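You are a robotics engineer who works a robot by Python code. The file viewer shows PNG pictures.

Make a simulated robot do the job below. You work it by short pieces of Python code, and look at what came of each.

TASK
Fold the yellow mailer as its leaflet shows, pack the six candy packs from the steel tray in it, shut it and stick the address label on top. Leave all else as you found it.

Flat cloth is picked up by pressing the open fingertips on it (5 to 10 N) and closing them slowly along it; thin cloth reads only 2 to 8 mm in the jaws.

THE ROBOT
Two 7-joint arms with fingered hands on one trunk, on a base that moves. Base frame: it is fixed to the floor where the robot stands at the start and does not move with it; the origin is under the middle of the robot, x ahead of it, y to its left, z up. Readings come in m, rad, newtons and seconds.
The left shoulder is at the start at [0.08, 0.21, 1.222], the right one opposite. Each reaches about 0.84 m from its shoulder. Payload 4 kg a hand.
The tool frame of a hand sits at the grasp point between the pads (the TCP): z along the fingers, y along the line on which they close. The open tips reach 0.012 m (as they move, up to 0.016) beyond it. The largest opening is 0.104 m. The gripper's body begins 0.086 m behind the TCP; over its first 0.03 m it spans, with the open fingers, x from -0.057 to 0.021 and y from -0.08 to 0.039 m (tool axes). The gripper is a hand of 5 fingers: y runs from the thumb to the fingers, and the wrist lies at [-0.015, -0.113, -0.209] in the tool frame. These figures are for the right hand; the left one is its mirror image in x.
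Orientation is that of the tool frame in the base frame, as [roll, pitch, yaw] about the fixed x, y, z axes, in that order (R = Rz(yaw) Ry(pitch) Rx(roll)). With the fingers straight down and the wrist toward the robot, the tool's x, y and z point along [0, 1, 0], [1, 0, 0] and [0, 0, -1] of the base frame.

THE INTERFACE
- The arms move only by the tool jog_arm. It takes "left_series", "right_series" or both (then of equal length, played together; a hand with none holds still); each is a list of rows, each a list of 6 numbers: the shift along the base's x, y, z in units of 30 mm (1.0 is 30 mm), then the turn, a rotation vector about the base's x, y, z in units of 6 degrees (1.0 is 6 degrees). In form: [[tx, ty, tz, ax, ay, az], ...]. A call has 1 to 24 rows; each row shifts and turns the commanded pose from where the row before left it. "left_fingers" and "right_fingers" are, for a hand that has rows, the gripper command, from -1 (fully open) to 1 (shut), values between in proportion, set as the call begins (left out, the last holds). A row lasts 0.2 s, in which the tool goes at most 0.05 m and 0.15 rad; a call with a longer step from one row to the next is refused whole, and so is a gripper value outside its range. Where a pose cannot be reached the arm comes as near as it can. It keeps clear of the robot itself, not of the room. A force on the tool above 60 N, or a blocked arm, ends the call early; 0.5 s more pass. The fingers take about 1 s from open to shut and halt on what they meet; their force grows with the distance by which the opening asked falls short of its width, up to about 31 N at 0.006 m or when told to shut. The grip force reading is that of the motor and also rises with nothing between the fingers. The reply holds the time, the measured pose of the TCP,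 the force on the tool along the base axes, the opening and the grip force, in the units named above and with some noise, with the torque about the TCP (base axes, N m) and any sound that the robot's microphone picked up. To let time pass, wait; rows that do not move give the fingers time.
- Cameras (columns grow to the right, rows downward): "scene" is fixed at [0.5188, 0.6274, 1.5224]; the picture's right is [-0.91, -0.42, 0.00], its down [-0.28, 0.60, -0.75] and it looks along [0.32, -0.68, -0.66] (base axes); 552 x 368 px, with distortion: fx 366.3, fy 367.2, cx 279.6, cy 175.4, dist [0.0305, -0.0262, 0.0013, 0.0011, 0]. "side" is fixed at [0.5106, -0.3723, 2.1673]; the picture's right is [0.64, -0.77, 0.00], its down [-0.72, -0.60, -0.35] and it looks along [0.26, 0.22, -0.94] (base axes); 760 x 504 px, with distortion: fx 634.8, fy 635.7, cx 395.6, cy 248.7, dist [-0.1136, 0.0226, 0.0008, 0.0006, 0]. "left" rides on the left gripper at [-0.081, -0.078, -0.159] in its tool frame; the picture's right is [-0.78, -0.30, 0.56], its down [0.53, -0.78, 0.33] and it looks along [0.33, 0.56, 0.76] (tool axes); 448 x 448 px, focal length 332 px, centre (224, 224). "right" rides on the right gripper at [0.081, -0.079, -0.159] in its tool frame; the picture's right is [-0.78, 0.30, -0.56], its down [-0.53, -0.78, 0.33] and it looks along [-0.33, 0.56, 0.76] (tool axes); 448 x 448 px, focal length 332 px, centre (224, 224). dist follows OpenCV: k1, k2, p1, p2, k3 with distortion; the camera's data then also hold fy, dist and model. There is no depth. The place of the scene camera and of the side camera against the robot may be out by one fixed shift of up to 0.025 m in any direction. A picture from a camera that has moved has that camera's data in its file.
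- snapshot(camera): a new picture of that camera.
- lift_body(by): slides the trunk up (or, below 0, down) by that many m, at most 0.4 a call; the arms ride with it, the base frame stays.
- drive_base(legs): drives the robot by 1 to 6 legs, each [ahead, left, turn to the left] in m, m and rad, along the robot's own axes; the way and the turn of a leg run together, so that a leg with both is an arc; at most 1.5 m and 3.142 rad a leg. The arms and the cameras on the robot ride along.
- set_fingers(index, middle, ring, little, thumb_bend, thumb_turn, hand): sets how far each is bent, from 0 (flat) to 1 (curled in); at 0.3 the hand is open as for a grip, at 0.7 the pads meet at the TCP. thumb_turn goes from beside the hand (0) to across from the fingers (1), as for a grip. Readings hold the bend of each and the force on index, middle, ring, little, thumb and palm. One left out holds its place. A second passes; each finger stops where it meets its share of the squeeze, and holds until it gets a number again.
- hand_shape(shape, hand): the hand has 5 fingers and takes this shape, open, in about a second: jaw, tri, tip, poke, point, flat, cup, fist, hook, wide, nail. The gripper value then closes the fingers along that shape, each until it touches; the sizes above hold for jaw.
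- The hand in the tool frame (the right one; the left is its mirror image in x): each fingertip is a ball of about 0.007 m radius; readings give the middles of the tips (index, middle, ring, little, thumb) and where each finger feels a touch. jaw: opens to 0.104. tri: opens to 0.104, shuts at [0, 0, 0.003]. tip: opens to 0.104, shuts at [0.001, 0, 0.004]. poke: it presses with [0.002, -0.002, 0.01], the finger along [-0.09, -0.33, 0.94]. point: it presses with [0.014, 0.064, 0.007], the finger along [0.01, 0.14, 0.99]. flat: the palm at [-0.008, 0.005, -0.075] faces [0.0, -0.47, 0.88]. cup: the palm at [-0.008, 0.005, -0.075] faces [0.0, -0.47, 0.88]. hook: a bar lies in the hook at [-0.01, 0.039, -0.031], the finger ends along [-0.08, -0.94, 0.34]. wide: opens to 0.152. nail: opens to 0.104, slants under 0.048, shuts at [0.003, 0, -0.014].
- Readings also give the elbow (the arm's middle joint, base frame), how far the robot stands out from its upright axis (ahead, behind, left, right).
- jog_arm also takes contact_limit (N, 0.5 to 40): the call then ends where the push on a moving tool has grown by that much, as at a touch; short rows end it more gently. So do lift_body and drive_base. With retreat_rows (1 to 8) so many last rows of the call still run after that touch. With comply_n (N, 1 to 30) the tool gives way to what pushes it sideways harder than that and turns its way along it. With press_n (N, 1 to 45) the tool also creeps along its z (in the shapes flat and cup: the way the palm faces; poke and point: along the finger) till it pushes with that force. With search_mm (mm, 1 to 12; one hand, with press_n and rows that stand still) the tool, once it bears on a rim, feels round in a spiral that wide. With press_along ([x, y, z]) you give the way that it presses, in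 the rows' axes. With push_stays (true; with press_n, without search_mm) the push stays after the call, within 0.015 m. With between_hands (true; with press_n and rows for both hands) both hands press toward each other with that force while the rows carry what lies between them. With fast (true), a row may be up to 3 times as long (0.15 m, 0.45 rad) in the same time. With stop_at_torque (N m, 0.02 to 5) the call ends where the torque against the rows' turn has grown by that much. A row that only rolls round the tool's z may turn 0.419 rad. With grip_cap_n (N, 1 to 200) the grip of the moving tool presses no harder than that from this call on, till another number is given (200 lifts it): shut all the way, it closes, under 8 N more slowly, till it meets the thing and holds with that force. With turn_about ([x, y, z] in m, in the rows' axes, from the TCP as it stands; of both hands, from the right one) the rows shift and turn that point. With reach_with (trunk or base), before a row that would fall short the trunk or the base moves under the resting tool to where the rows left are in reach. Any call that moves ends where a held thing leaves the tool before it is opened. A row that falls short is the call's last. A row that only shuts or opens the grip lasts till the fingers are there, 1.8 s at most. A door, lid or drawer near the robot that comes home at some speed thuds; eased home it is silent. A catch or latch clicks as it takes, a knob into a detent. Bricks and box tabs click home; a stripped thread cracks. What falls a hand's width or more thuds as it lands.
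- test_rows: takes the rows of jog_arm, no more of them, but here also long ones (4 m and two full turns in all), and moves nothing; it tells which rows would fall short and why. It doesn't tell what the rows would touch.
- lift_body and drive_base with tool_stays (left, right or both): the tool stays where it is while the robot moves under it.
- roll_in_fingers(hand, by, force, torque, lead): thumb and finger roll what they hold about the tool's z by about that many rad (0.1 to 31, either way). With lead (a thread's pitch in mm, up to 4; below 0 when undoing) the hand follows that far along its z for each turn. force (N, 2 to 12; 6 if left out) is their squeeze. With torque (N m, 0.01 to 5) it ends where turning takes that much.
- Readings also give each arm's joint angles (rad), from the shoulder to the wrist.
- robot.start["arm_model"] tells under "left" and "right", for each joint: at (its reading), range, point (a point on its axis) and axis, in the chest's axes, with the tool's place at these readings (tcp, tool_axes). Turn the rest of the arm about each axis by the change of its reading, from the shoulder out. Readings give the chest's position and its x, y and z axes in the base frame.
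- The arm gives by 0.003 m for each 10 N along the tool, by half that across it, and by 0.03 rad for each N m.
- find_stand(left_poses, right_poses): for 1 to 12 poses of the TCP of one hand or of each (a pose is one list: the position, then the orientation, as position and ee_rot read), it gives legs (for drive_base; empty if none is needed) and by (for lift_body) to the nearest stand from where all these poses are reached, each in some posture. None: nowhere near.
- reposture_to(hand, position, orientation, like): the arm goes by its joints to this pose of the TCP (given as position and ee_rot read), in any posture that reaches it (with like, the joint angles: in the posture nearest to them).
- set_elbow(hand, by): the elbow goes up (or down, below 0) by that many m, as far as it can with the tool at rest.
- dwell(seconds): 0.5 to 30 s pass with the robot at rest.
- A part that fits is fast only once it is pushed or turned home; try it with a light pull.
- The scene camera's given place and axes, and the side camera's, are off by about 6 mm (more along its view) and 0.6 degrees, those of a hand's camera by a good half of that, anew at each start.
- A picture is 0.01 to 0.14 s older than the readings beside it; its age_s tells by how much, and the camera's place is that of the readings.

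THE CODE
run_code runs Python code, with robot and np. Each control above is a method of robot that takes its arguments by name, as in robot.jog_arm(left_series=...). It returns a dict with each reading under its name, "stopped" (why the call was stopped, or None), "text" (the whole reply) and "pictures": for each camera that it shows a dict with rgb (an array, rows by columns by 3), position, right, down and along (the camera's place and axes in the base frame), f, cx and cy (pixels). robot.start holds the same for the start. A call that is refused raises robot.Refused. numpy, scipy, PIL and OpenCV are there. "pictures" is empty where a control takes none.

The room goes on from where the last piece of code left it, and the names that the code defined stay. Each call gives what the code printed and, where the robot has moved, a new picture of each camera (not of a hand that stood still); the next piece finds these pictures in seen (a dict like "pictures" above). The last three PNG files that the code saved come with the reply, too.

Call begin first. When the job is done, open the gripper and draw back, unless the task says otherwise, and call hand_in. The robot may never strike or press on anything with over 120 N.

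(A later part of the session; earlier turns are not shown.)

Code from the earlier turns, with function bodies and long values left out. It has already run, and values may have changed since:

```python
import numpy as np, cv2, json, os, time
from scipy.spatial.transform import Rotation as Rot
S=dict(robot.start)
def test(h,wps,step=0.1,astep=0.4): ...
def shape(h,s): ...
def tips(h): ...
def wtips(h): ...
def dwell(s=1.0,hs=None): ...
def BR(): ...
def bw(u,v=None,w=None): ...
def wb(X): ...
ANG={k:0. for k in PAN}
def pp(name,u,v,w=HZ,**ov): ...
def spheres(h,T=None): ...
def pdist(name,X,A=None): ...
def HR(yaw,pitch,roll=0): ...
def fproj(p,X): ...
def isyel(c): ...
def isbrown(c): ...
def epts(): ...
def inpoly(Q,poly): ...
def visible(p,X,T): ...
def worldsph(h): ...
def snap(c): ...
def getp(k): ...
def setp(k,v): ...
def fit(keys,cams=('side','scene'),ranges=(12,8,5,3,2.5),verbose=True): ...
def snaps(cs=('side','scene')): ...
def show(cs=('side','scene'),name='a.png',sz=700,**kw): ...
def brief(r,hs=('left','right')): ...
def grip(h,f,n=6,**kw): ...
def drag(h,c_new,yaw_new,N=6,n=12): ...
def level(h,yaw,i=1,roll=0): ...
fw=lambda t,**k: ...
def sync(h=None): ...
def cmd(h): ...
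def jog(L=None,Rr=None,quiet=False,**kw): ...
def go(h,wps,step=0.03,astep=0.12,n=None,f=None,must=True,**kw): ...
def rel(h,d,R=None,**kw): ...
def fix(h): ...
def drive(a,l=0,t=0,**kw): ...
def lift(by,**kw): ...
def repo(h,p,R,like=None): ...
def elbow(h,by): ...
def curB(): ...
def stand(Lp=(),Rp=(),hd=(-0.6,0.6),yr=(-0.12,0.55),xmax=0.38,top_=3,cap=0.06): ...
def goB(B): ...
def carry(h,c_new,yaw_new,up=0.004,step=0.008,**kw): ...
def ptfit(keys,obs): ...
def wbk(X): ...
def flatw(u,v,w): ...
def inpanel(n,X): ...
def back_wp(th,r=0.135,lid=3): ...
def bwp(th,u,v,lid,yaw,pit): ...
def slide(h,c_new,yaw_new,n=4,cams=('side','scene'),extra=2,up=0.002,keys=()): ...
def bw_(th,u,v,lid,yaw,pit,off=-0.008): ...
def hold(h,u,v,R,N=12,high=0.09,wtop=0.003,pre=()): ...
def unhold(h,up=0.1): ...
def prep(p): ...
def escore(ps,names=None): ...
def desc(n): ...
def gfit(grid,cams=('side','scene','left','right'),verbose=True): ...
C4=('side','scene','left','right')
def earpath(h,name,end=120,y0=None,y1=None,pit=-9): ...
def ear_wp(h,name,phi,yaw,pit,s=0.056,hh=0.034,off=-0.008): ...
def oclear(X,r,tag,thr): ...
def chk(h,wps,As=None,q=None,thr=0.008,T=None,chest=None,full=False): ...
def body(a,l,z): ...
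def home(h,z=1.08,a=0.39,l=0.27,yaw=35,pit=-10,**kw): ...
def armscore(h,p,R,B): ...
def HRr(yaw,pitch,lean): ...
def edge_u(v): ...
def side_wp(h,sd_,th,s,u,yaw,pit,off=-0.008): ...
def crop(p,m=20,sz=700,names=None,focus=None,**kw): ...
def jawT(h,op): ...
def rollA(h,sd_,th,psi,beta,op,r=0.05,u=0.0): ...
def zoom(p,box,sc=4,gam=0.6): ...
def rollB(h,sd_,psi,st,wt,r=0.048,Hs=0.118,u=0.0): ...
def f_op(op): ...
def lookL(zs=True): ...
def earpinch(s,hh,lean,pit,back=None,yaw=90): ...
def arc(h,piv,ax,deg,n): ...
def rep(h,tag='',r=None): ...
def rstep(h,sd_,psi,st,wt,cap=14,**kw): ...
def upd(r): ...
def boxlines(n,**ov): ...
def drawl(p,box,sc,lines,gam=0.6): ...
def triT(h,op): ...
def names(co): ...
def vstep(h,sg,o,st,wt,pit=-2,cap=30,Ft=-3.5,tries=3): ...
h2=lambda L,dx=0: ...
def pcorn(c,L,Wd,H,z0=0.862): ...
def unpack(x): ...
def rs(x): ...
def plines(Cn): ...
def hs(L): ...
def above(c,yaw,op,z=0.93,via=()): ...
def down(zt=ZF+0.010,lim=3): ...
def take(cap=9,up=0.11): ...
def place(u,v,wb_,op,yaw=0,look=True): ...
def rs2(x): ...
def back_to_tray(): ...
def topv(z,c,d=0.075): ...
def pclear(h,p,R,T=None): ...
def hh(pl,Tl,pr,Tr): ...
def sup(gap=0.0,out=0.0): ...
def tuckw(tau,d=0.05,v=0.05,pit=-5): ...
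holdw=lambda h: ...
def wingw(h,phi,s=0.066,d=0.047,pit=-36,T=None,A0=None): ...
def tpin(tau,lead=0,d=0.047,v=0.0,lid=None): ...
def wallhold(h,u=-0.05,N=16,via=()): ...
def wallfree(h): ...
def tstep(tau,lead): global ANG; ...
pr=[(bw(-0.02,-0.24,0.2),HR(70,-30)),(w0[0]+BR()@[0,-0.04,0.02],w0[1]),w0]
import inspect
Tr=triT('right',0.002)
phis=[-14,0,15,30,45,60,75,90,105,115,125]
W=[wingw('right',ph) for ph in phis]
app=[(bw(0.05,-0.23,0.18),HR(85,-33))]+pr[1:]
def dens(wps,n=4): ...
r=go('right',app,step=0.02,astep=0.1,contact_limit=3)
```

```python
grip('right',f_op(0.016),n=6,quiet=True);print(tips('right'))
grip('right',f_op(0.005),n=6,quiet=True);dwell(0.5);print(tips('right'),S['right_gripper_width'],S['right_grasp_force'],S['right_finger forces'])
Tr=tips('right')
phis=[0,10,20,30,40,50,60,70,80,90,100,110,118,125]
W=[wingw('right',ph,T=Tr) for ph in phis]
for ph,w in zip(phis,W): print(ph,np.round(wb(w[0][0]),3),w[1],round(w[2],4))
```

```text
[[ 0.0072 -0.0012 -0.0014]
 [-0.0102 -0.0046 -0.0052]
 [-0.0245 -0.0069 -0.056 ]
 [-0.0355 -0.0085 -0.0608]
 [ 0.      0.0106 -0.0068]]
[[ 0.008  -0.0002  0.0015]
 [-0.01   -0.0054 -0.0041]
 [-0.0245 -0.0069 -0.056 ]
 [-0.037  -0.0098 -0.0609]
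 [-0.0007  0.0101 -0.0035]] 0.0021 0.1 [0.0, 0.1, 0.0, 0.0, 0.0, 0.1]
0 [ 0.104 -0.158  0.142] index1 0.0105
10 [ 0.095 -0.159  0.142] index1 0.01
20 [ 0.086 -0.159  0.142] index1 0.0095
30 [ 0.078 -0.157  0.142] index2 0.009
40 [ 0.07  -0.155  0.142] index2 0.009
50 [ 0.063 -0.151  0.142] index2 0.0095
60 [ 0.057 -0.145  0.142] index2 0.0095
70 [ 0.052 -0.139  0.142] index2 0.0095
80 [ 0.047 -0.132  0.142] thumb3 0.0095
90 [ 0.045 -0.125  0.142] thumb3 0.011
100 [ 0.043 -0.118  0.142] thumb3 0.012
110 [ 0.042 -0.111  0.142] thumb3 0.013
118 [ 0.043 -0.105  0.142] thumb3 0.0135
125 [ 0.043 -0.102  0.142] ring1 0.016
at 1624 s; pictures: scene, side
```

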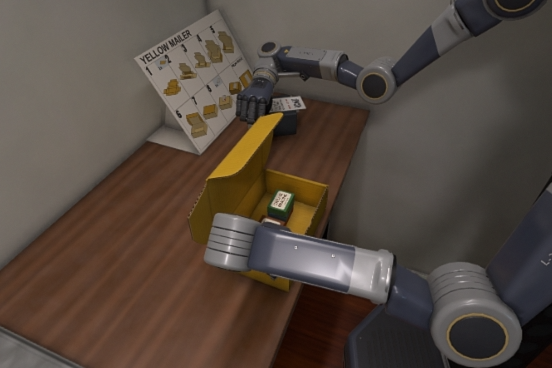

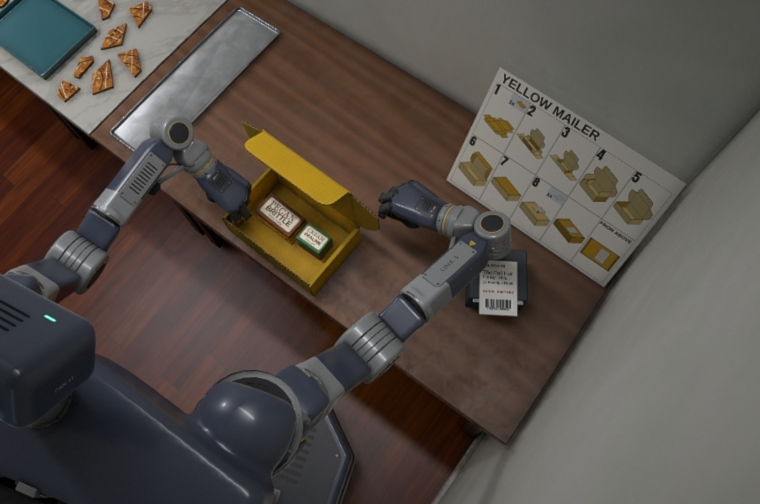

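```python
go('right',[(bw(0.12,-0.201,0.158),HR(97,-36)),(bw(0.09,-0.26,0.19),HR(90,-36))],step=0.02,quiet=True)
grip('right',f_op(0.05),n=7,quiet=True);print(tips('right'),S['right_gripper_width'],S['right_finger forces'])
grip('right',f_op(0.006),n=7,quiet=True,grip_cap_n=30);dwell(0.5);print(tips('right'),S['right_gripper_width'],S['right_grasp_force'],S['right_finger forces'])
```

```text
[[ 0.008   0.0322  0.0034]
 [-0.01    0.0319  0.0038]
 [-0.0245 -0.0069 -0.056 ]
 [-0.037  -0.0098 -0.0609]
 [ 0.0006 -0.0332  0.0023]] 0.0498 [0.1, 0.0, 0.0, 0.0, 0.1, 0.0]
[[ 0.0087  0.0102  0.004 ]
 [-0.009   0.0105  0.0042]
 [-0.025  -0.0074 -0.0552]
 [-0.0373 -0.0091 -0.0609]
 [ 0.0002 -0.0108  0.0023]] 0.0058 0.0 [0.0, 0.0, 0.1, 0.1, 0.1, 0.0]
at 1632 s; pictures: scene, right, side
```

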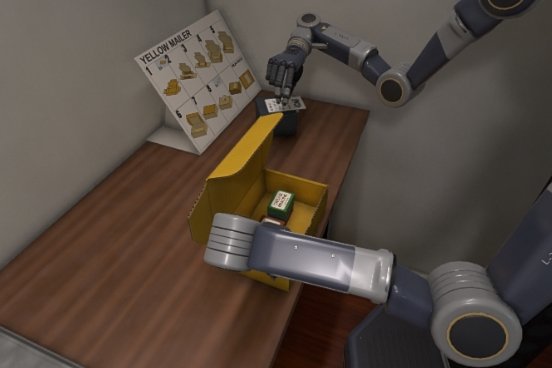

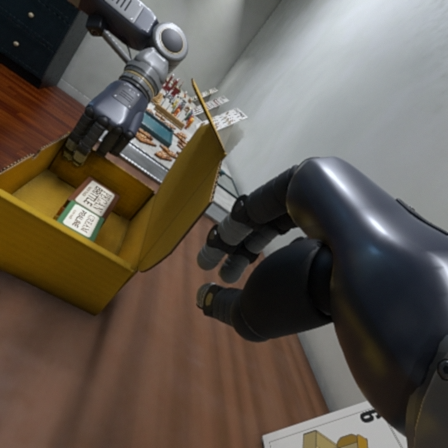

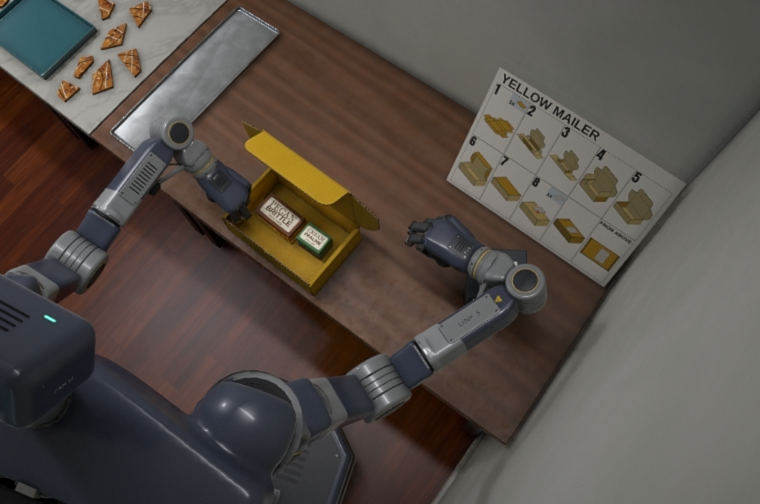

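```python
Tr=tips('right')
W={ph:wingw('right',ph,T=Tr) for ph in [-14,0,10,20,30,40,50,60,70,80,90,100,110,118,125]}
for ph,w in W.items(): print(ph,np.round(wb(w[0][0]),3),w[1],round(w[2],4))
r=go('right',[(bw(0.12,-0.205,0.158),HR(97,-36)),W[-14][0]],step=0.015,contact_limit=3,quiet=True);print(r['bad']);fix('right')
for a,b in [(0,10),(20,30),(40,50)]:
    r=go('right',[W[a][0],W[b][0]],step=0.005,astep=0.04,contact_limit=7,quiet=True)
    if rep('right',f'phi{b}',r)>7 or r['bad']: break
snaps(C4);gfit({'lid':range(0,31,3),'wingR':range(10,70,4)});fit(['x','y','yaw','lid','wingR','tuck'],C4,ranges=(5,3,2.5));show(C4,sz=500)
```

```text
-14 [ 0.12  -0.163  0.137] index1 0.0135
0 [ 0.105 -0.168  0.138] index1 0.0095
10 [ 0.095 -0.169  0.138] index1 0.008
20 [ 0.087 -0.168  0.138] index2 0.008
30 [ 0.078 -0.167  0.138] index2 0.008
40 [ 0.07  -0.164  0.138] index2 0.008
50 [ 0.063 -0.159  0.138] index2 0.008
60 [ 0.056 -0.153  0.138] index2 0.0075
70 [ 0.051 -0.147  0.138] index2 0.0075
80 [ 0.047 -0.14   0.138] index2 0.0075
90 [ 0.045 -0.132  0.138] index2 0.0075
100 [ 0.043 -0.124  0.138] index2 0.0075
110 [ 0.043 -0.117  0.138] middle3 0.009
118 [ 0.042 -0.113  0.138] middle3 0.011
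125 [ 0.043 -0.108  0.138] middle3 0.012
False
phi10 op 0.006 F [0.6 0.2 0. ] Fo [-5.   1.1 21. ] [0.7, 0.0, 0.1, 0.0, 0.0, 0.1] mid [-0.1557  0.141 ] th [-0.1752  0.13  ]
phi30 op 0.006 F [ 1.3 -0.5 -0.6] Fo [-4.2  1.4 21.4] [1.6, 0.0, 0.0, 0.0, 0.0, 0.0] mid [-0.1526  0.1405] th [-0.1717  0.1295]
phi50 op 0.005 F [ 2.5 -2.   0.2] Fo [-4.7  1.7 21.1] [2.9, 0.0, 0.0, 0.0, 0.1, 0.0] mid [-0.1468  0.1407] th [-0.1653  0.1295]
gfit ['lid', 'wingR'] [(112, [24.0, 14.0]), (108, [21.0, 18.0]), (107, [24.0, 18.0]), (105, [21.0, 22.0])]
fit {'x': '756.2±0.1', 'y': '122.1±0.2', 'yaw': '2.1±0.1', 'lid': '23.2±0.1', 'wingR': '13.8±0.4', 'tuck': '61.1±0.5'} n [300, 166, 168, 263] med 1.07
at 1644 s; pictures: scene, right, side, a.png
```

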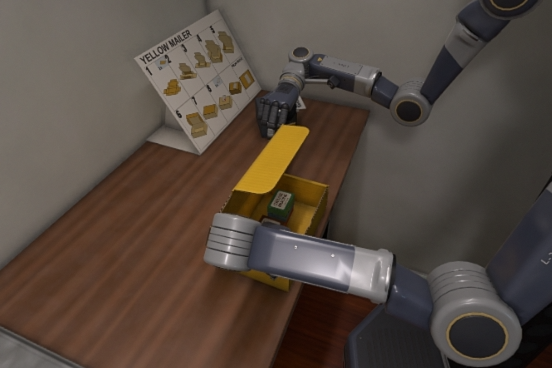

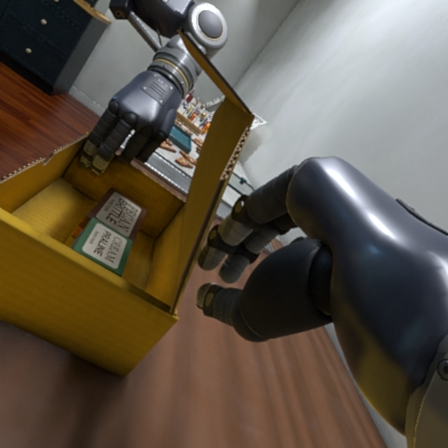

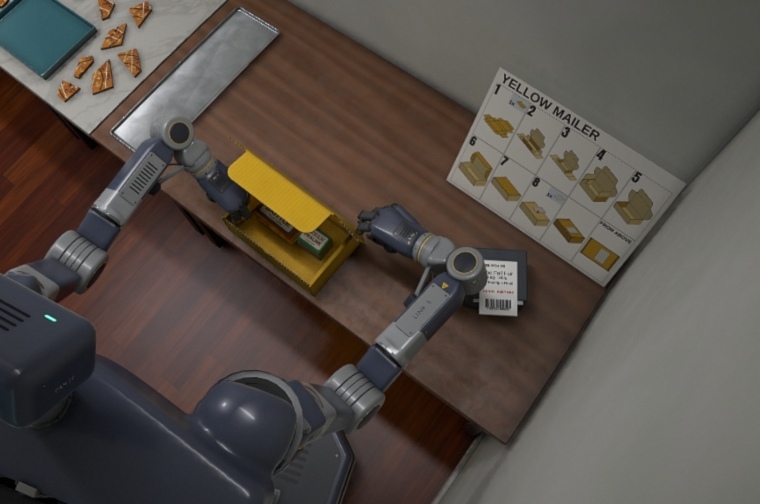

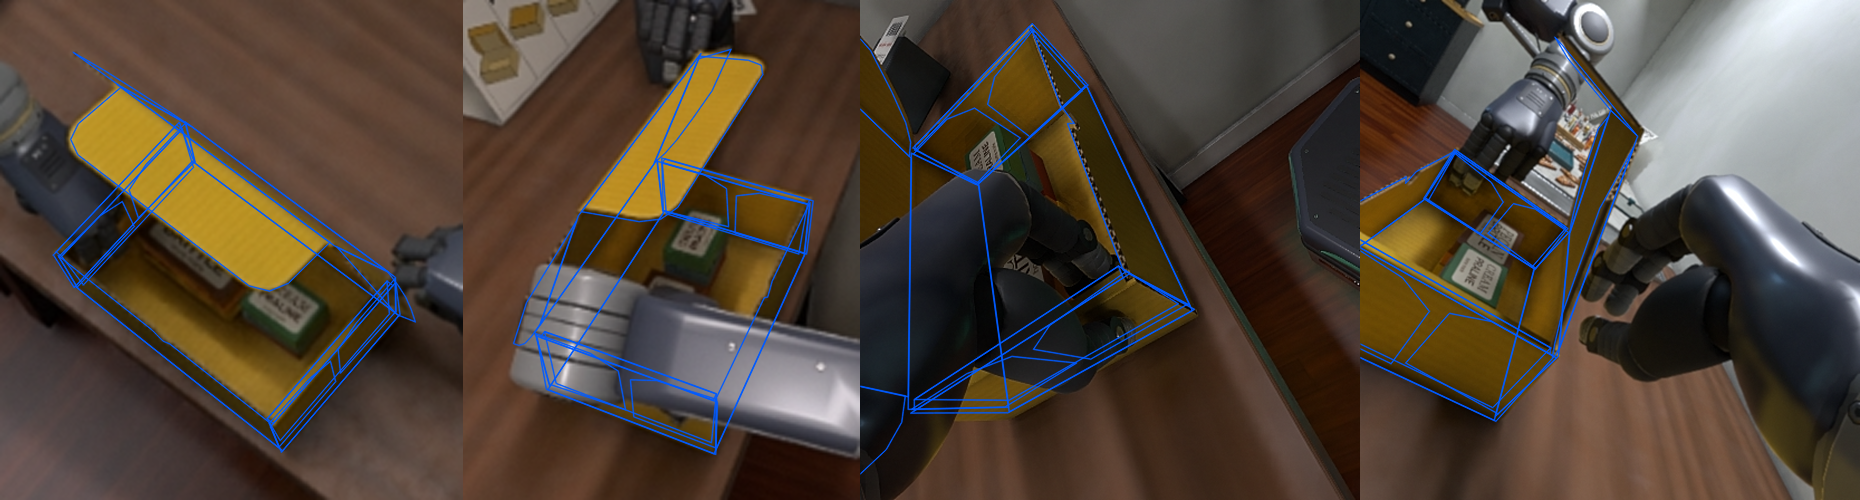

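```python
go('right',[W[k][0] for k in (40,30,20,10,0,-14)],step=0.006,astep=0.05,quiet=True);dwell(0.8)
snaps(C4);gfit({'lid':range(0,22,2),'wingR':range(-4,30,3)});fit(['x','y','yaw','back','lid','wingR','tuck'],C4,ranges=(5,3,2.5));show(C4,sz=500)
sp=spheres('right',Tr)
for R in (HR(99,-36),HR(85,-36),HR(72,-36),HR(95,-25)):
    Y=(sp[0]@R.T)@BR()
    print([(t,np.round(y,3).tolist()) for t,y in zip(sp[2],Y) if t in('index2','index3')][::1])
```

```text
gfit ['lid', 'wingR'] [(108, [14.0, 5.0]), (104, [14.0, 2.0]), (102, [14.0, 8.0]), (101, [14.0, 11.0])]
fit {'x': '756.3±0.1', 'y': '121.9±0.2', 'yaw': '2.1±0.1', 'back': '89.3±0.2', 'lid': '9.4±0.3', 'wingR': '1.7±0.4', 'tuck': '63.9±0.4'} n [300, 204, 172, 181] med 0.95
[('index2', [-0.011, 0.002, 0.045]), ('index2', [-0.011, 0.004, 0.036]), ('index2', [-0.011, 0.007, 0.028]), ('index2', [-0.011, 0.009, 0.02]), ('index3', [-0.011, 0.009, 0.02]), ('index3', [-0.011, 0.009, 0.011]), ('index3', [-0.01, 0.009, 0.003])]
[('index2', [-0.01, 0.005, 0.045]), ('index2', [-0.01, 0.007, 0.036]), ('index2', [-0.009, 0.009, 0.028]), ('index2', [-0.009, 0.011, 0.02]), ('index3', [-0.009, 0.011, 0.02]), ('index3', [-0.008, 0.011, 0.011]), ('index3', [-0.008, 0.011, 0.003])]
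[('index2', [-0.009, 0.007, 0.045]), ('index2', [-0.008, 0.009, 0.036]), ('index2', [-0.007, 0.011, 0.028]), ('index2', [-0.006, 0.013, 0.02]), ('index3', [-0.006, 0.013, 0.02]), ('index3', [-0.005, 0.013, 0.011]), ('index3', [-0.005, 0.013, 0.003])]
[('index2', [-0.012, 0.011, 0.043]), ('index2', [-0.011, 0.012, 0.035]), ('index2', [-0.011, 0.013, 0.026]), ('index2', [-0.011, 0.013, 0.017]), ('index3', [-0.011, 0.013, 0.017]), ('index3', [-0.01, 0.012, 0.009]), ('index3', [-0.01, 0.01, 0.001])]
at 1648 s; pictures: scene, right, side, a.png
```

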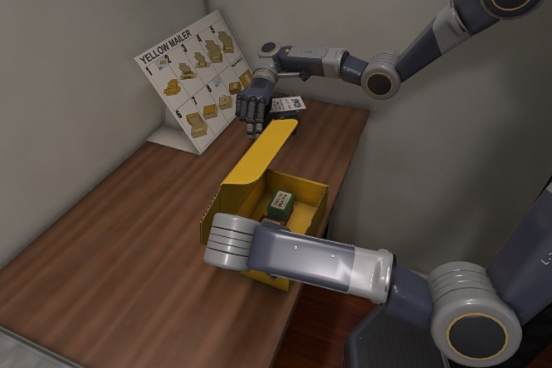

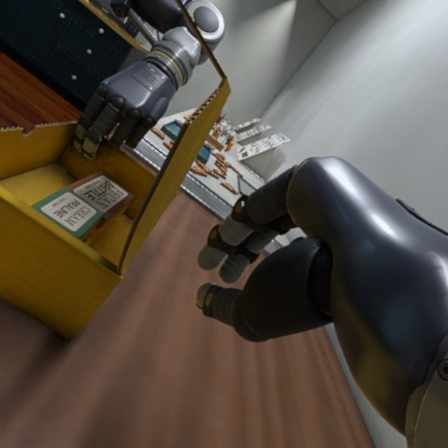

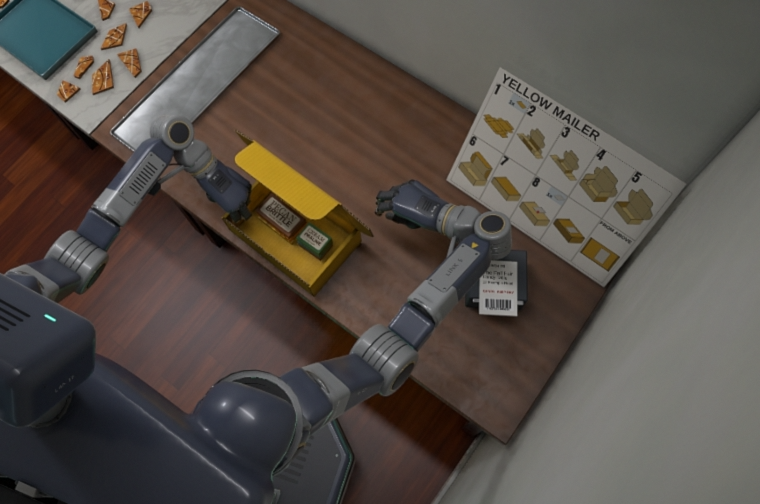

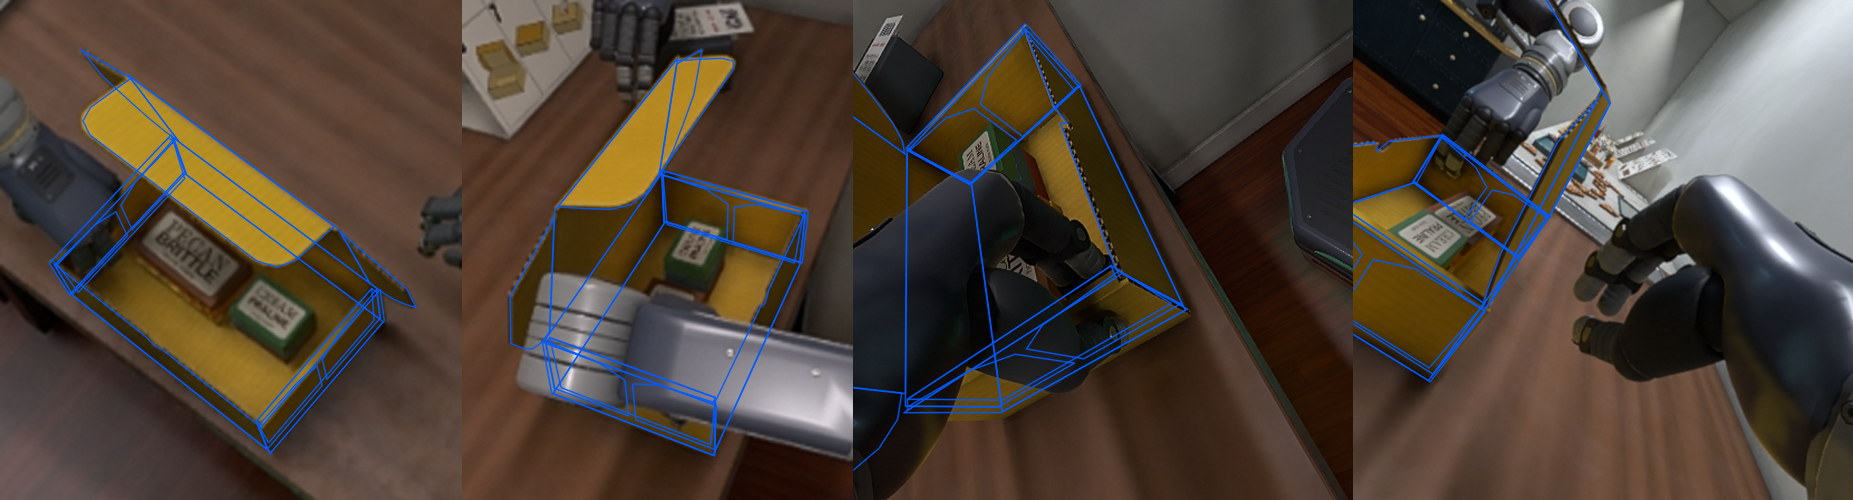

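```python
def wingp(h,phi,lam,d0=0.058,s=0.070,pit=-36,T=None,lid0=None,phi0=0):
    sg=1 if h=='left' else -1;n='wingL' if h=='left' else 'wingR';T=tips(h) if T is None else T
    A={**ANG,'lid':(ANG['lid'] if lid0 is None else lid0)+lam,n:phi};yf=lambda x:np.interp(x,[0,30,90,130],[99,95,82,68]);yw=yf(phi)
    R=HR(-sg*yw,pit);sp=spheres(h,T);d=d0-0.008*np.radians(max(0,(phi-phi0)-(yf(phi0)-yw)))
    for off in np.arange(0.03,0.0,-0.0005):
        X=pp(n,0.1515+s,sg*(0.1115+d),-off,**A);p=X-R@T[0]
        dd=pdist(n,p+sp[0]@R.T,A)-sp[1]
        if dd.min()<=-0.0005: break
    return (p,R),sp[2][dd.argmin()],off,A
tab=[(-14,0),(0,0),(8,4),(16,7),(25,7.5),(35,6),(45,3),(55,0),(65,-2),(75,-4),(85,-5),(95,-5),(105,-5),(115,-5),(125,-5)]
W={ph:wingp('right',ph,l,T=Tr) for ph,l in tab}
for ph,w in W.items(): print(ph,np.round(wb(w[0][0]),3),w[1],round(w[2],4))
chk('right',[w[0] for w in W.values()],As=[w[3] for w in W.values()],T=Tr)
r=go('right',[W[-14][0]],step=0.01,contact_limit=3,quiet=True);fix('right')
for ks in [(0,8),(16,),(25,),(35,45)]:
    r=go('right',[W[a][0] for a in ks],step=0.004,astep=0.04,contact_limit=7,quiet=True)
    if rep('right',f'phi{ks[-1]}',r)>7 or r['bad']: break
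snaps(C4);gfit({'lid':range(3,31,3),'wingR':range(10,70,4)});fit(['x','y','yaw','lid','wingR','tuck'],C4,ranges=(5,3,2.5));show(C4,sz=500)
```

```text
-14 [ 0.1   -0.175  0.144] index3 0.0065
0 [ 0.086 -0.179  0.142] index3 0.006
8 [ 0.073 -0.178  0.14 ] index3 0.006
16 [ 0.063 -0.177  0.137] index3 0.0065
25 [ 0.054 -0.174  0.134] index3 0.0065
35 [ 0.047 -0.17   0.133] index3 0.0065
45 [ 0.043 -0.165  0.134] index3 0.0065
55 [ 0.04  -0.158  0.135] index2 0.0065
65 [ 0.037 -0.152  0.136] index2 0.007
75 [ 0.036 -0.144  0.138] index2 0.007
85 [ 0.035 -0.136  0.138] index2 0.0075
95 [ 0.034 -0.128  0.138] index2 0.0075
105 [ 0.034 -0.12   0.139] index2 0.0075
115 [ 0.034 -0.114  0.139] middle3 0.009
125 [ 0.036 -0.109  0.139] middle3 0.011
0 [ 0.863 -0.049  1.004]  q4 0.8 q6 1.8 {'wingR': 'index3:-1'}
1 [ 0.849 -0.053  1.002]  q4 0.9 q6 1.8 {'wingR': 'index3:-1'}
2 [ 0.836 -0.054  1.   ]  q4 1.0 q6 1.8 {'wingR': 'index3:-1'}
3 [ 0.825 -0.053  0.997]  q4 1.1 q6 1.8 {'wingR': 'index3:-1'}
4 [ 0.817 -0.05   0.994]  q4 1.1 q6 1.8 {'wingR': 'index3:-1'}
5 [ 0.81  -0.046  0.993]  q4 1.2 q6 1.8 {'wingR': 'index3:-1'}
6 [ 0.805 -0.041  0.994]  q4 1.2 q6 1.7 {'wingR': 'index3:-1'}
7 [ 0.802 -0.035  0.995]  q4 1.3 q6 1.7 {'wingR': 'index2:-1'}
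8 [ 0.799 -0.028  0.996]  q4 1.3 q6 1.7 {'wingR': 'index2:-1'}
9 [ 0.797 -0.02   0.998]  q4 1.4 q6 1.6 {'wingR': 'index2:-1'}
10 [ 0.796 -0.013  0.998]  q4 1.4 q6 1.6 {'wingR': 'index2:-1'}
11 [ 0.795 -0.005  0.998]  q4 1.5 q6 1.5 {'wingR': 'index2:-1'}
12 [0.794 0.003 0.999]  q4 1.5 q6 1.4 {'wingR': 'index2:-1'}
13 [0.795 0.009 0.999]  q4 1.6 q6 1.3 {'lid': 'ring1:8', 'wingR': 'middle3:-1'}
14 [0.796 0.014 0.999]  q4 1.6 q6 1.3 {'lid': 'ring1:5', 'wingR': 'middle3:-1'}
phi8 op 0.005 F [ 1.3 -0.  -0.1] Fo [-4.1  0.9 21. ] [0.9, 0.0, 0.0, 0.1, 0.1, 0.0] mid [-0.1661  0.1433] th [-0.1856  0.1323]
phi16 op 0.006 F [ 1.8 -0.4  1.1] Fo [-4.3  1.6 20.2] [2.1, 0.1, 0.0, 0.0, 0.0, 0.1] mid [-0.1643  0.1412] th [-0.1837  0.1302]
phi25 op 0.005 F [ 1.8 -1.   1.2] Fo [-3.8  0.7 20.7] [1.9, 0.0, 0.1, 0.1, 0.0, 0.0] mid [-0.1633  0.1387] th [-0.1824  0.1277]
phi45 op 0.005 F [ 1.1 -2.1 -0.4] Fo [-4.4  1.6 21.3] [2.6, 0.1, 0.0, 0.1, 0.0, 0.0] mid [-0.1552  0.137 ] th [-0.1739  0.126 ]
gfit ['lid', 'wingR'] [(143, [15.0, 42.0]), (139, [15.0, 46.0]), (136, [18.0, 38.0]), (129, [15.0, 50.0])]
fit {'x': '755.9±0.1', 'y': '122.0±0.2', 'yaw': '1.8±0.1', 'lid': '16.0±0.1', 'wingR': '41.0±0.4', 'tuck': '64.3±0.4'} n [249, 169, 175, 269] med 0.78
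at 1658 s; pictures: scene, right, side, a.png
```

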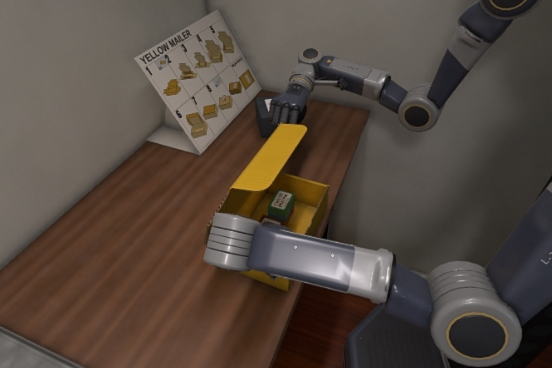

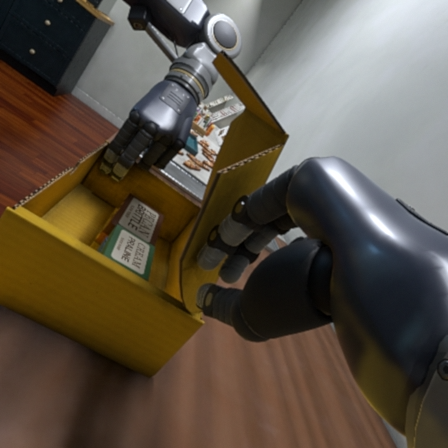

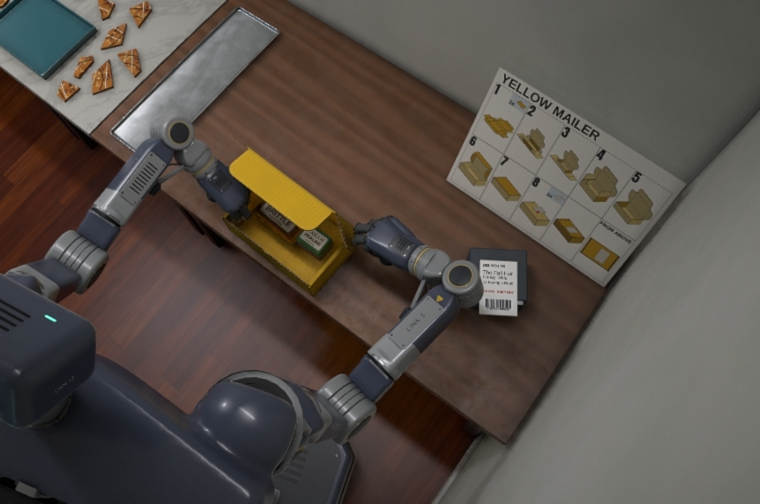

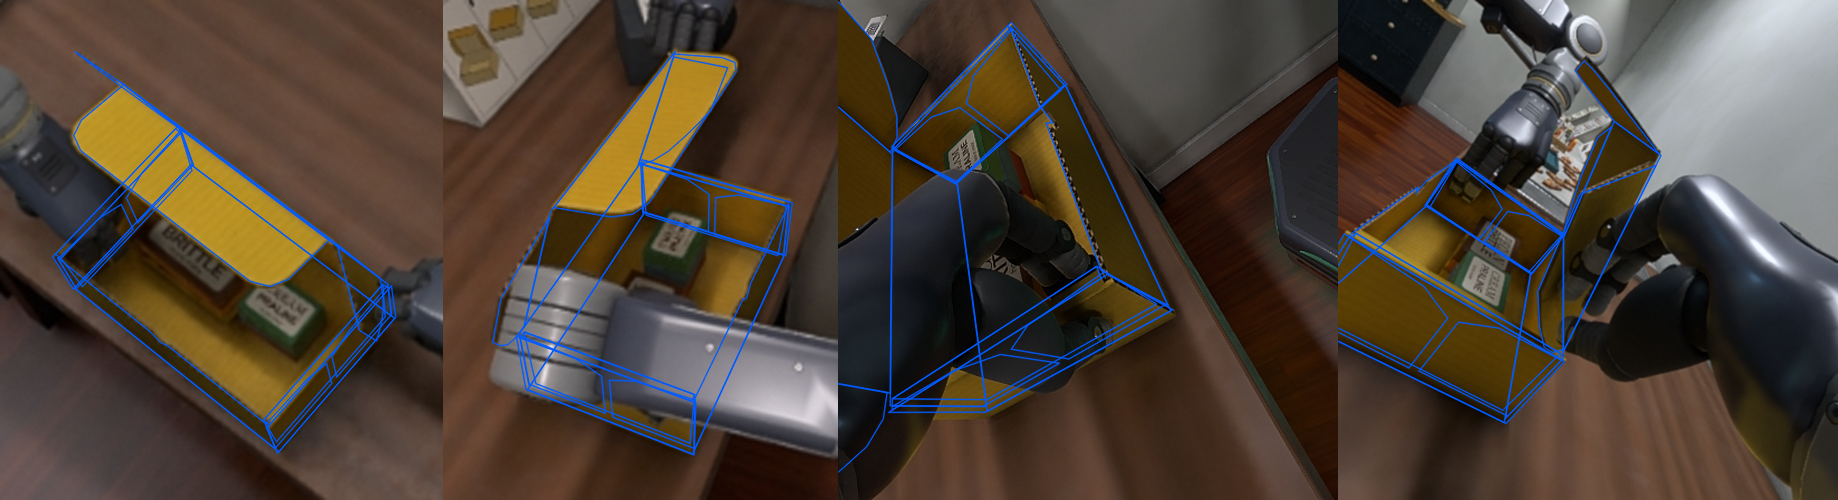

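```python
for ks in [(55,),(65,75),(85,95)]:
    r=go('right',[W[a][0] for a in ks],step=0.004,astep=0.04,contact_limit=7,quiet=True)
    if rep('right',f'phi{ks[-1]}',r)>6 or r['bad']: break
snaps(C4);gfit({'lid':range(0,22,3),'wingR':range(60,115,4)});fit(['x','y','yaw','back','lid','wingR','tuck'],C4,ranges=(5,3,2.5));show(C4,sz=500)
```

```text
phi55 op 0.006 F [ 0.6 -3.1  0.5] Fo [-3.   1.6 21.6] [2.5, 0.0, 0.1, 0.1, 0.0, 0.0] mid [-0.1487  0.1388] th [-0.1671  0.1278]
phi75 op 0.006 F [ 0.7 -1.9 -0.5] Fo [-3.1  1.2 21.6] [2.5, 0.0, 0.0, 0.1, 0.0, 0.1] mid [-0.1348  0.1413] th [-0.1524  0.1303]
phi95 op 0.006 F [ 0.3 -5.4  0.6] Fo [-2.7  2.2 21.7] [0.1, 5.0, 0.1, 0.0, 0.0, 0.1] mid [-0.1214  0.141 ] th [-0.1374  0.1303]
gfit ['lid', 'wingR'] [(144, [9.0, 96.0]), (140, [9.0, 100.0]), (139, [9.0, 92.0]), (132, [9.0, 104.0])]
fit {'x': '757.8±0.1', 'y': '122.7±0.2', 'yaw': '2.5±0.0', 'back': '90.5±0.3', 'lid': '9.1±0.4', 'wingR': '96.5±0.6', 'tuck': '64.7±0.3'} n [244, 201, 178, 217] med 0.74
at 1663 s; pictures: scene, right, side, a.png
```

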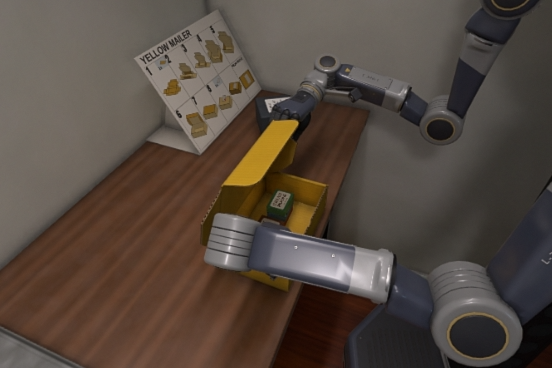

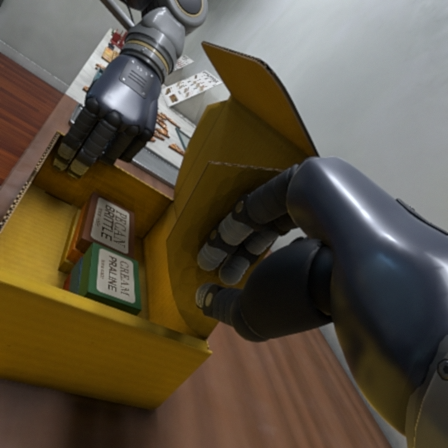

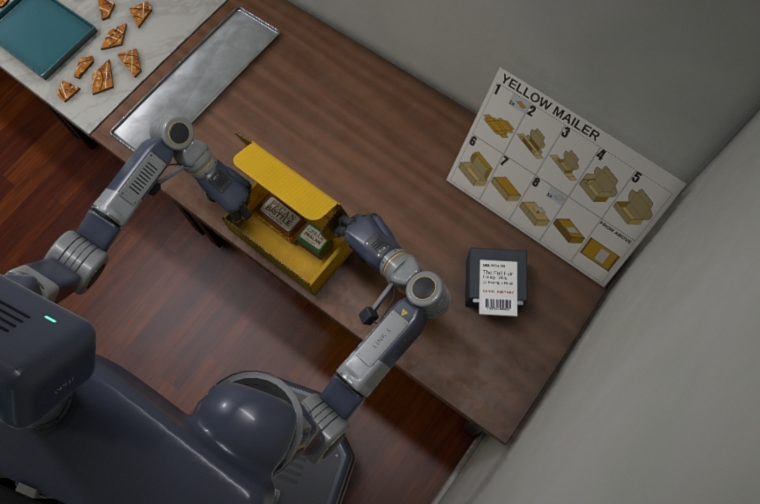

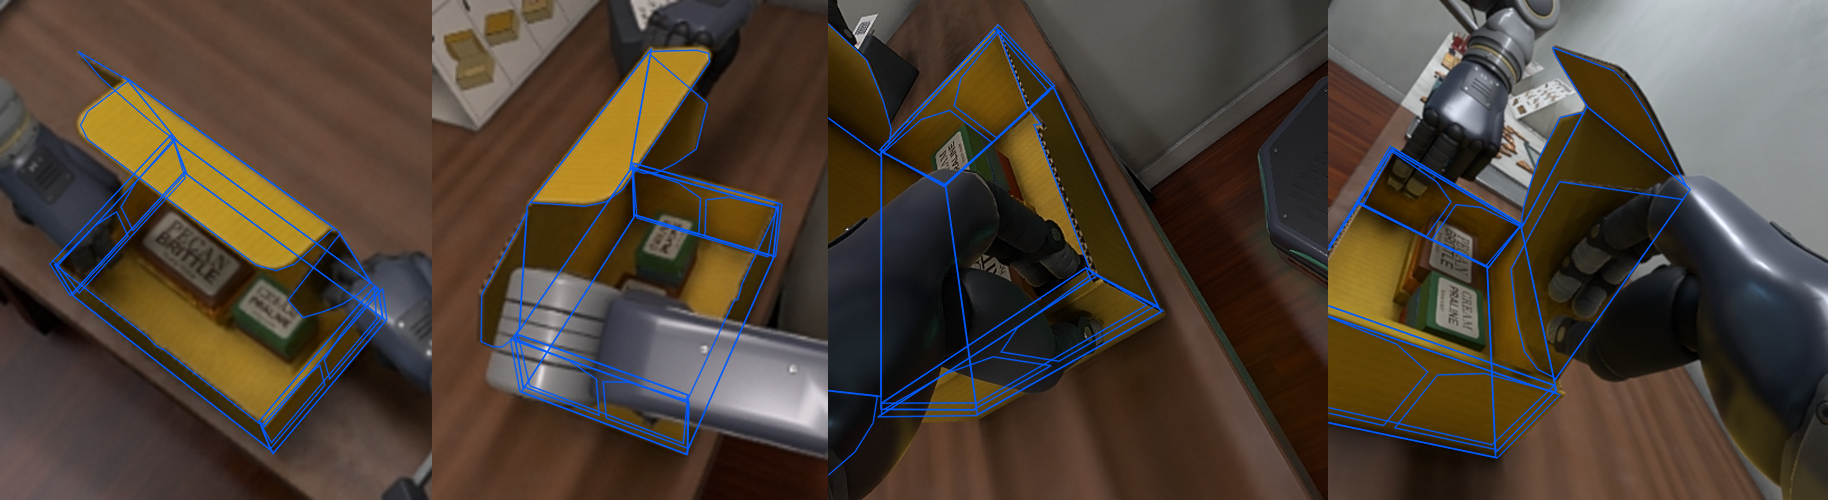

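```python
go('right',[W[a][0] for a in (85,75,65,55,45)],step=0.006,astep=0.05,quiet=True);dwell(1.0);rep('right','off')
snaps(C4);gfit({'lid':range(0,22,3),'wingR':range(45,100,3)});fit(['x','y','yaw','back','lid','wingR','tuck'],C4,ranges=(5,3,2.5));show(C4,sz=500)
```

```text
off op 0.006 F [ 0.  -0.3 -0.1] Fo [-2.7  0.8 21.6] [0.0, 0.1, 0.0, 0.0, 0.0, 0.0] mid [-0.1546  0.1368] th [-0.1742  0.1251]
gfit ['lid', 'wingR'] [(180, [9.0, 57.0]), (176, [9.0, 60.0]), (168, [9.0, 54.0]), (163, [9.0, 63.0])]
fit {'x': '758.0±0.1', 'y': '122.1±0.1', 'yaw': '2.6±0.1', 'back': '90.9±0.3', 'lid': '7.6±0.4', 'wingR': '61.9±0.5', 'tuck': '64.5±0.4'} n [268, 210, 173, 225] med 0.76
at 1667 s; pictures: scene, right, side, a.png
```

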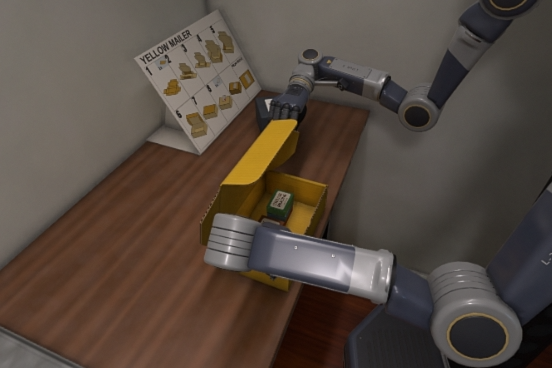

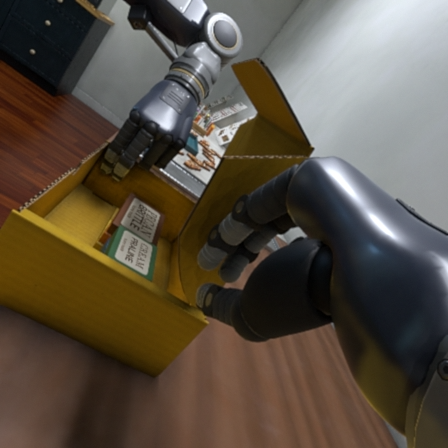

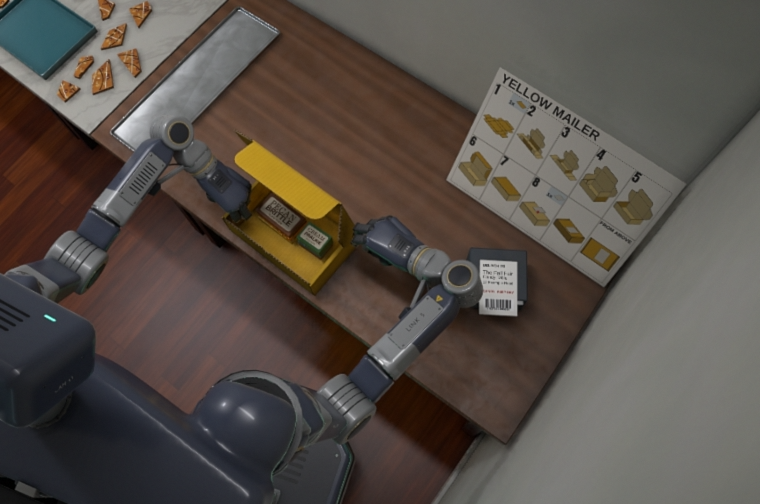

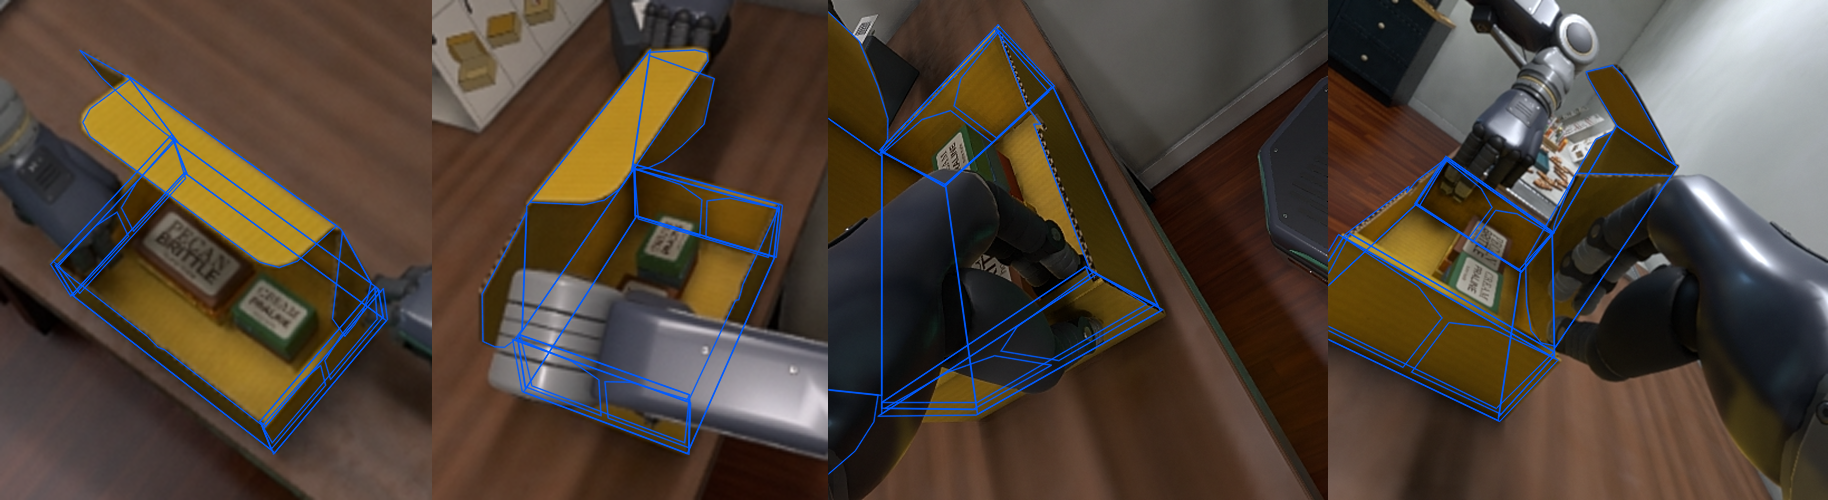

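```python
def wingq(h,phi,lam=0,d0=0.056,s=0.070,pit=-36,T=None,phi0=62,yt=((50,62,90,125),(92,88,68,48))):
    sg=1 if h=='left' else -1;n='wingL' if h=='left' else 'wingR';T=tips(h) if T is None else T
    A={**ANG,'lid':ANG['lid']+lam,n:phi};yf=lambda x:np.interp(x,*yt);yw=yf(phi)
    R=HR(-sg*yw,pit);sp=spheres(h,T);d=d0-0.008*np.radians(max(0,(phi-phi0)-(yf(phi0)-yw)))
    for off in np.arange(0.03,0.0,-0.0005):
        X=pp(n,0.1515+s,sg*(0.1115+d),-off,**A);p=X-R@T[0]
        dd=pdist(n,p+sp[0]@R.T,A)-sp[1]
        if dd.min()<=-0.0005: break
    return (p,R),sp[2][dd.argmin()],off,A
W2={ph:wingq('right',ph,T=Tr) for ph in (50,62,70,80,90,100,110,116,121,125)}
for ph,w in W2.items(): print(ph,np.round(wb(w[0][0]),3),w[1],round(w[2],4),hh(cmd('left'),tips('left'),w[0],Tr))
chk('right',[w[0] for w in W2.values()],As=[w[3] for w in W2.values()],T=Tr,thr=0.012)
test('right',[w[0] for w in W2.values()]);
```

```text
50 [ 0.039 -0.164  0.135] index3 0.0065 0.233
62 [ 0.03  -0.156  0.134] index2 0.0065 0.223
70 [ 0.025 -0.15   0.134] index2 0.007 0.216
80 [ 0.02  -0.142  0.133] index2 0.007 0.206
90 [ 0.017 -0.134  0.133] index2 0.0075 0.197
100 [ 0.015 -0.125  0.133] index2 0.008 0.188
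110 [ 0.015 -0.116  0.133] index2 0.0085 0.18
116 [ 0.016 -0.111  0.133] index2 0.0085 0.175
121 [ 0.017 -0.106  0.133] index2 0.0085 0.171
125 [ 0.018 -0.104  0.134] index2 0.009 0.168
0 [ 0.804 -0.04   0.995]  q4 1.2 q6 1.7 {'wingR': 'index3:-1'}
1 [ 0.795 -0.032  0.994]  q4 1.3 q6 1.7 {'wingR': 'index2:-1'}
2 [ 0.79  -0.027  0.994]  q4 1.5 q6 1.6 {'wingR': 'index2:-1'}
3 [ 0.785 -0.019  0.993]  q4 1.6 q6 1.5 {'wingR': 'index2:-1'}
4 [ 0.781 -0.011  0.993]  q4 1.7 q6 1.3 {'wingR': 'index2:-1'}
5 [ 0.779 -0.002  0.993]  q4 1.7 q6 1.2 {'wingR': 'index2:-1'}
6 [0.778 0.007 0.993]  q4 1.8 q6 1.0 {'wingR': 'index2:-1'}
7 [0.779 0.012 0.993]  q4 1.8 q6 0.9 {'wingR': 'index2:-1'}
8 [0.78  0.016 0.993]  q4 1.8 q6 0.9 {'wingR': 'index2:-1'}
9 [0.78  0.019 0.994]  q4 1.9 q6 0.8 {'wingR': 'index2:-1'}
every row is in reach
right fingertips at the last pose, as now bent (base frame): [[0.782, 0.034, 0.997], [0.794, 0.024, 0.998], [0.776, -0.025, 1.035], [0.782, -0.037, 1.039], [0.776, 0.015, 0.985]]
at 1667 s; pictures: scene, side
```

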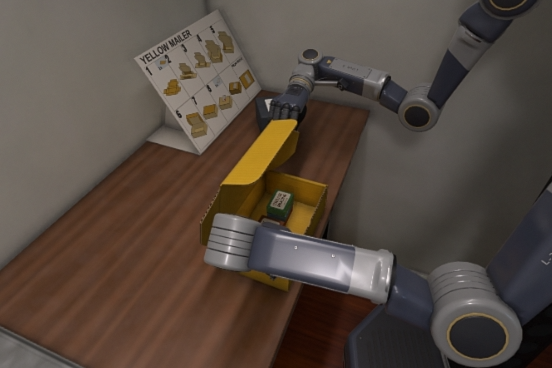

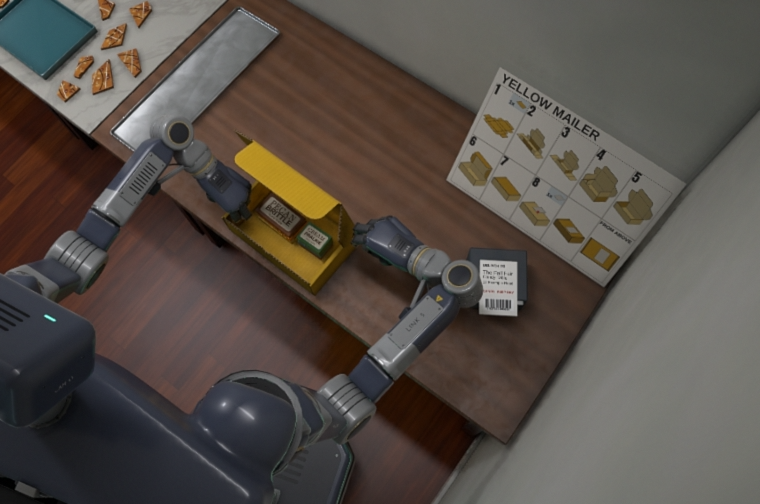

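```python
go('right',W2[50][0],step=0.006,quiet=True);fix('right')
for ks in [(62,70),(80,),(90,),(100,),(110,116)]:
    r=go('right',[W2[a][0] for a in ks],step=0.004,astep=0.05,contact_limit=7,quiet=True)
    if rep('right',f'phi{ks[-1]}',r)>6 or r['bad']: break
snaps(C4);gfit({'lid':range(0,16,3),'wingR':range(90,135,3)});fit(['x','y','yaw','back','lid','wingR','tuck'],C4,ranges=(5,3,2.5));show(C4,sz=500)
```

```text
phi70 op 0.006 F [ 0.4 -0.3  0.3] Fo [-2.4  1.1 21. ] [0.6, 0.0, 0.0, 0.1, 0.0, 0.0] mid [-0.1388  0.1374] th [-0.1569  0.1258]
phi80 op 0.006 F [ 0.1 -0.7 -0.3] Fo [-2.6  1.  21.4] [0.8, 0.0, 0.1, 0.1, 0.1, 0.0] mid [-0.1322  0.1378] th [-0.1488  0.1262]
phi90 op 0.005 F [ 0.5 -1.5  0.2] Fo [-2.5  1.2 21.4] [1.2, 0.0, 0.0, 0.0, 0.0, 0.0] mid [-0.1256  0.1358] th [-0.1405  0.1243]
phi100 op 0.006 F [ 0.3 -2.  -0.9] Fo [-2.5  0.8 21.1] [0.8, 0.7, 0.0, 0.0, 0.0, 0.0] mid [-0.1217  0.1369] th [-0.1314  0.1267]
phi116 op 0.006 F [-0.1 -2.9 -0.3] Fo [-1.6  1.3 20.7] [0.0, 2.7, 0.0, 0.0, 0.0, 0.0] mid [-0.1077  0.136 ] th [-0.1168  0.1259]
gfit ['lid', 'wingR'] [(181, [6.0, 117.0]), (177, [6.0, 114.0]), (172, [6.0, 120.0]), (165, [6.0, 111.0])]
fit {'x': '757.9±0.1', 'y': '122.7±0.1', 'yaw': '2.7±0.0', 'back': '90.5±0.2', 'lid': '5.9±0.4', 'wingR': '116.3±0.4', 'tuck': '64.7±0.3'} n [232, 213, 173, 189] med 0.58
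at 1678 s; pictures: scene, right, side, a.png
```

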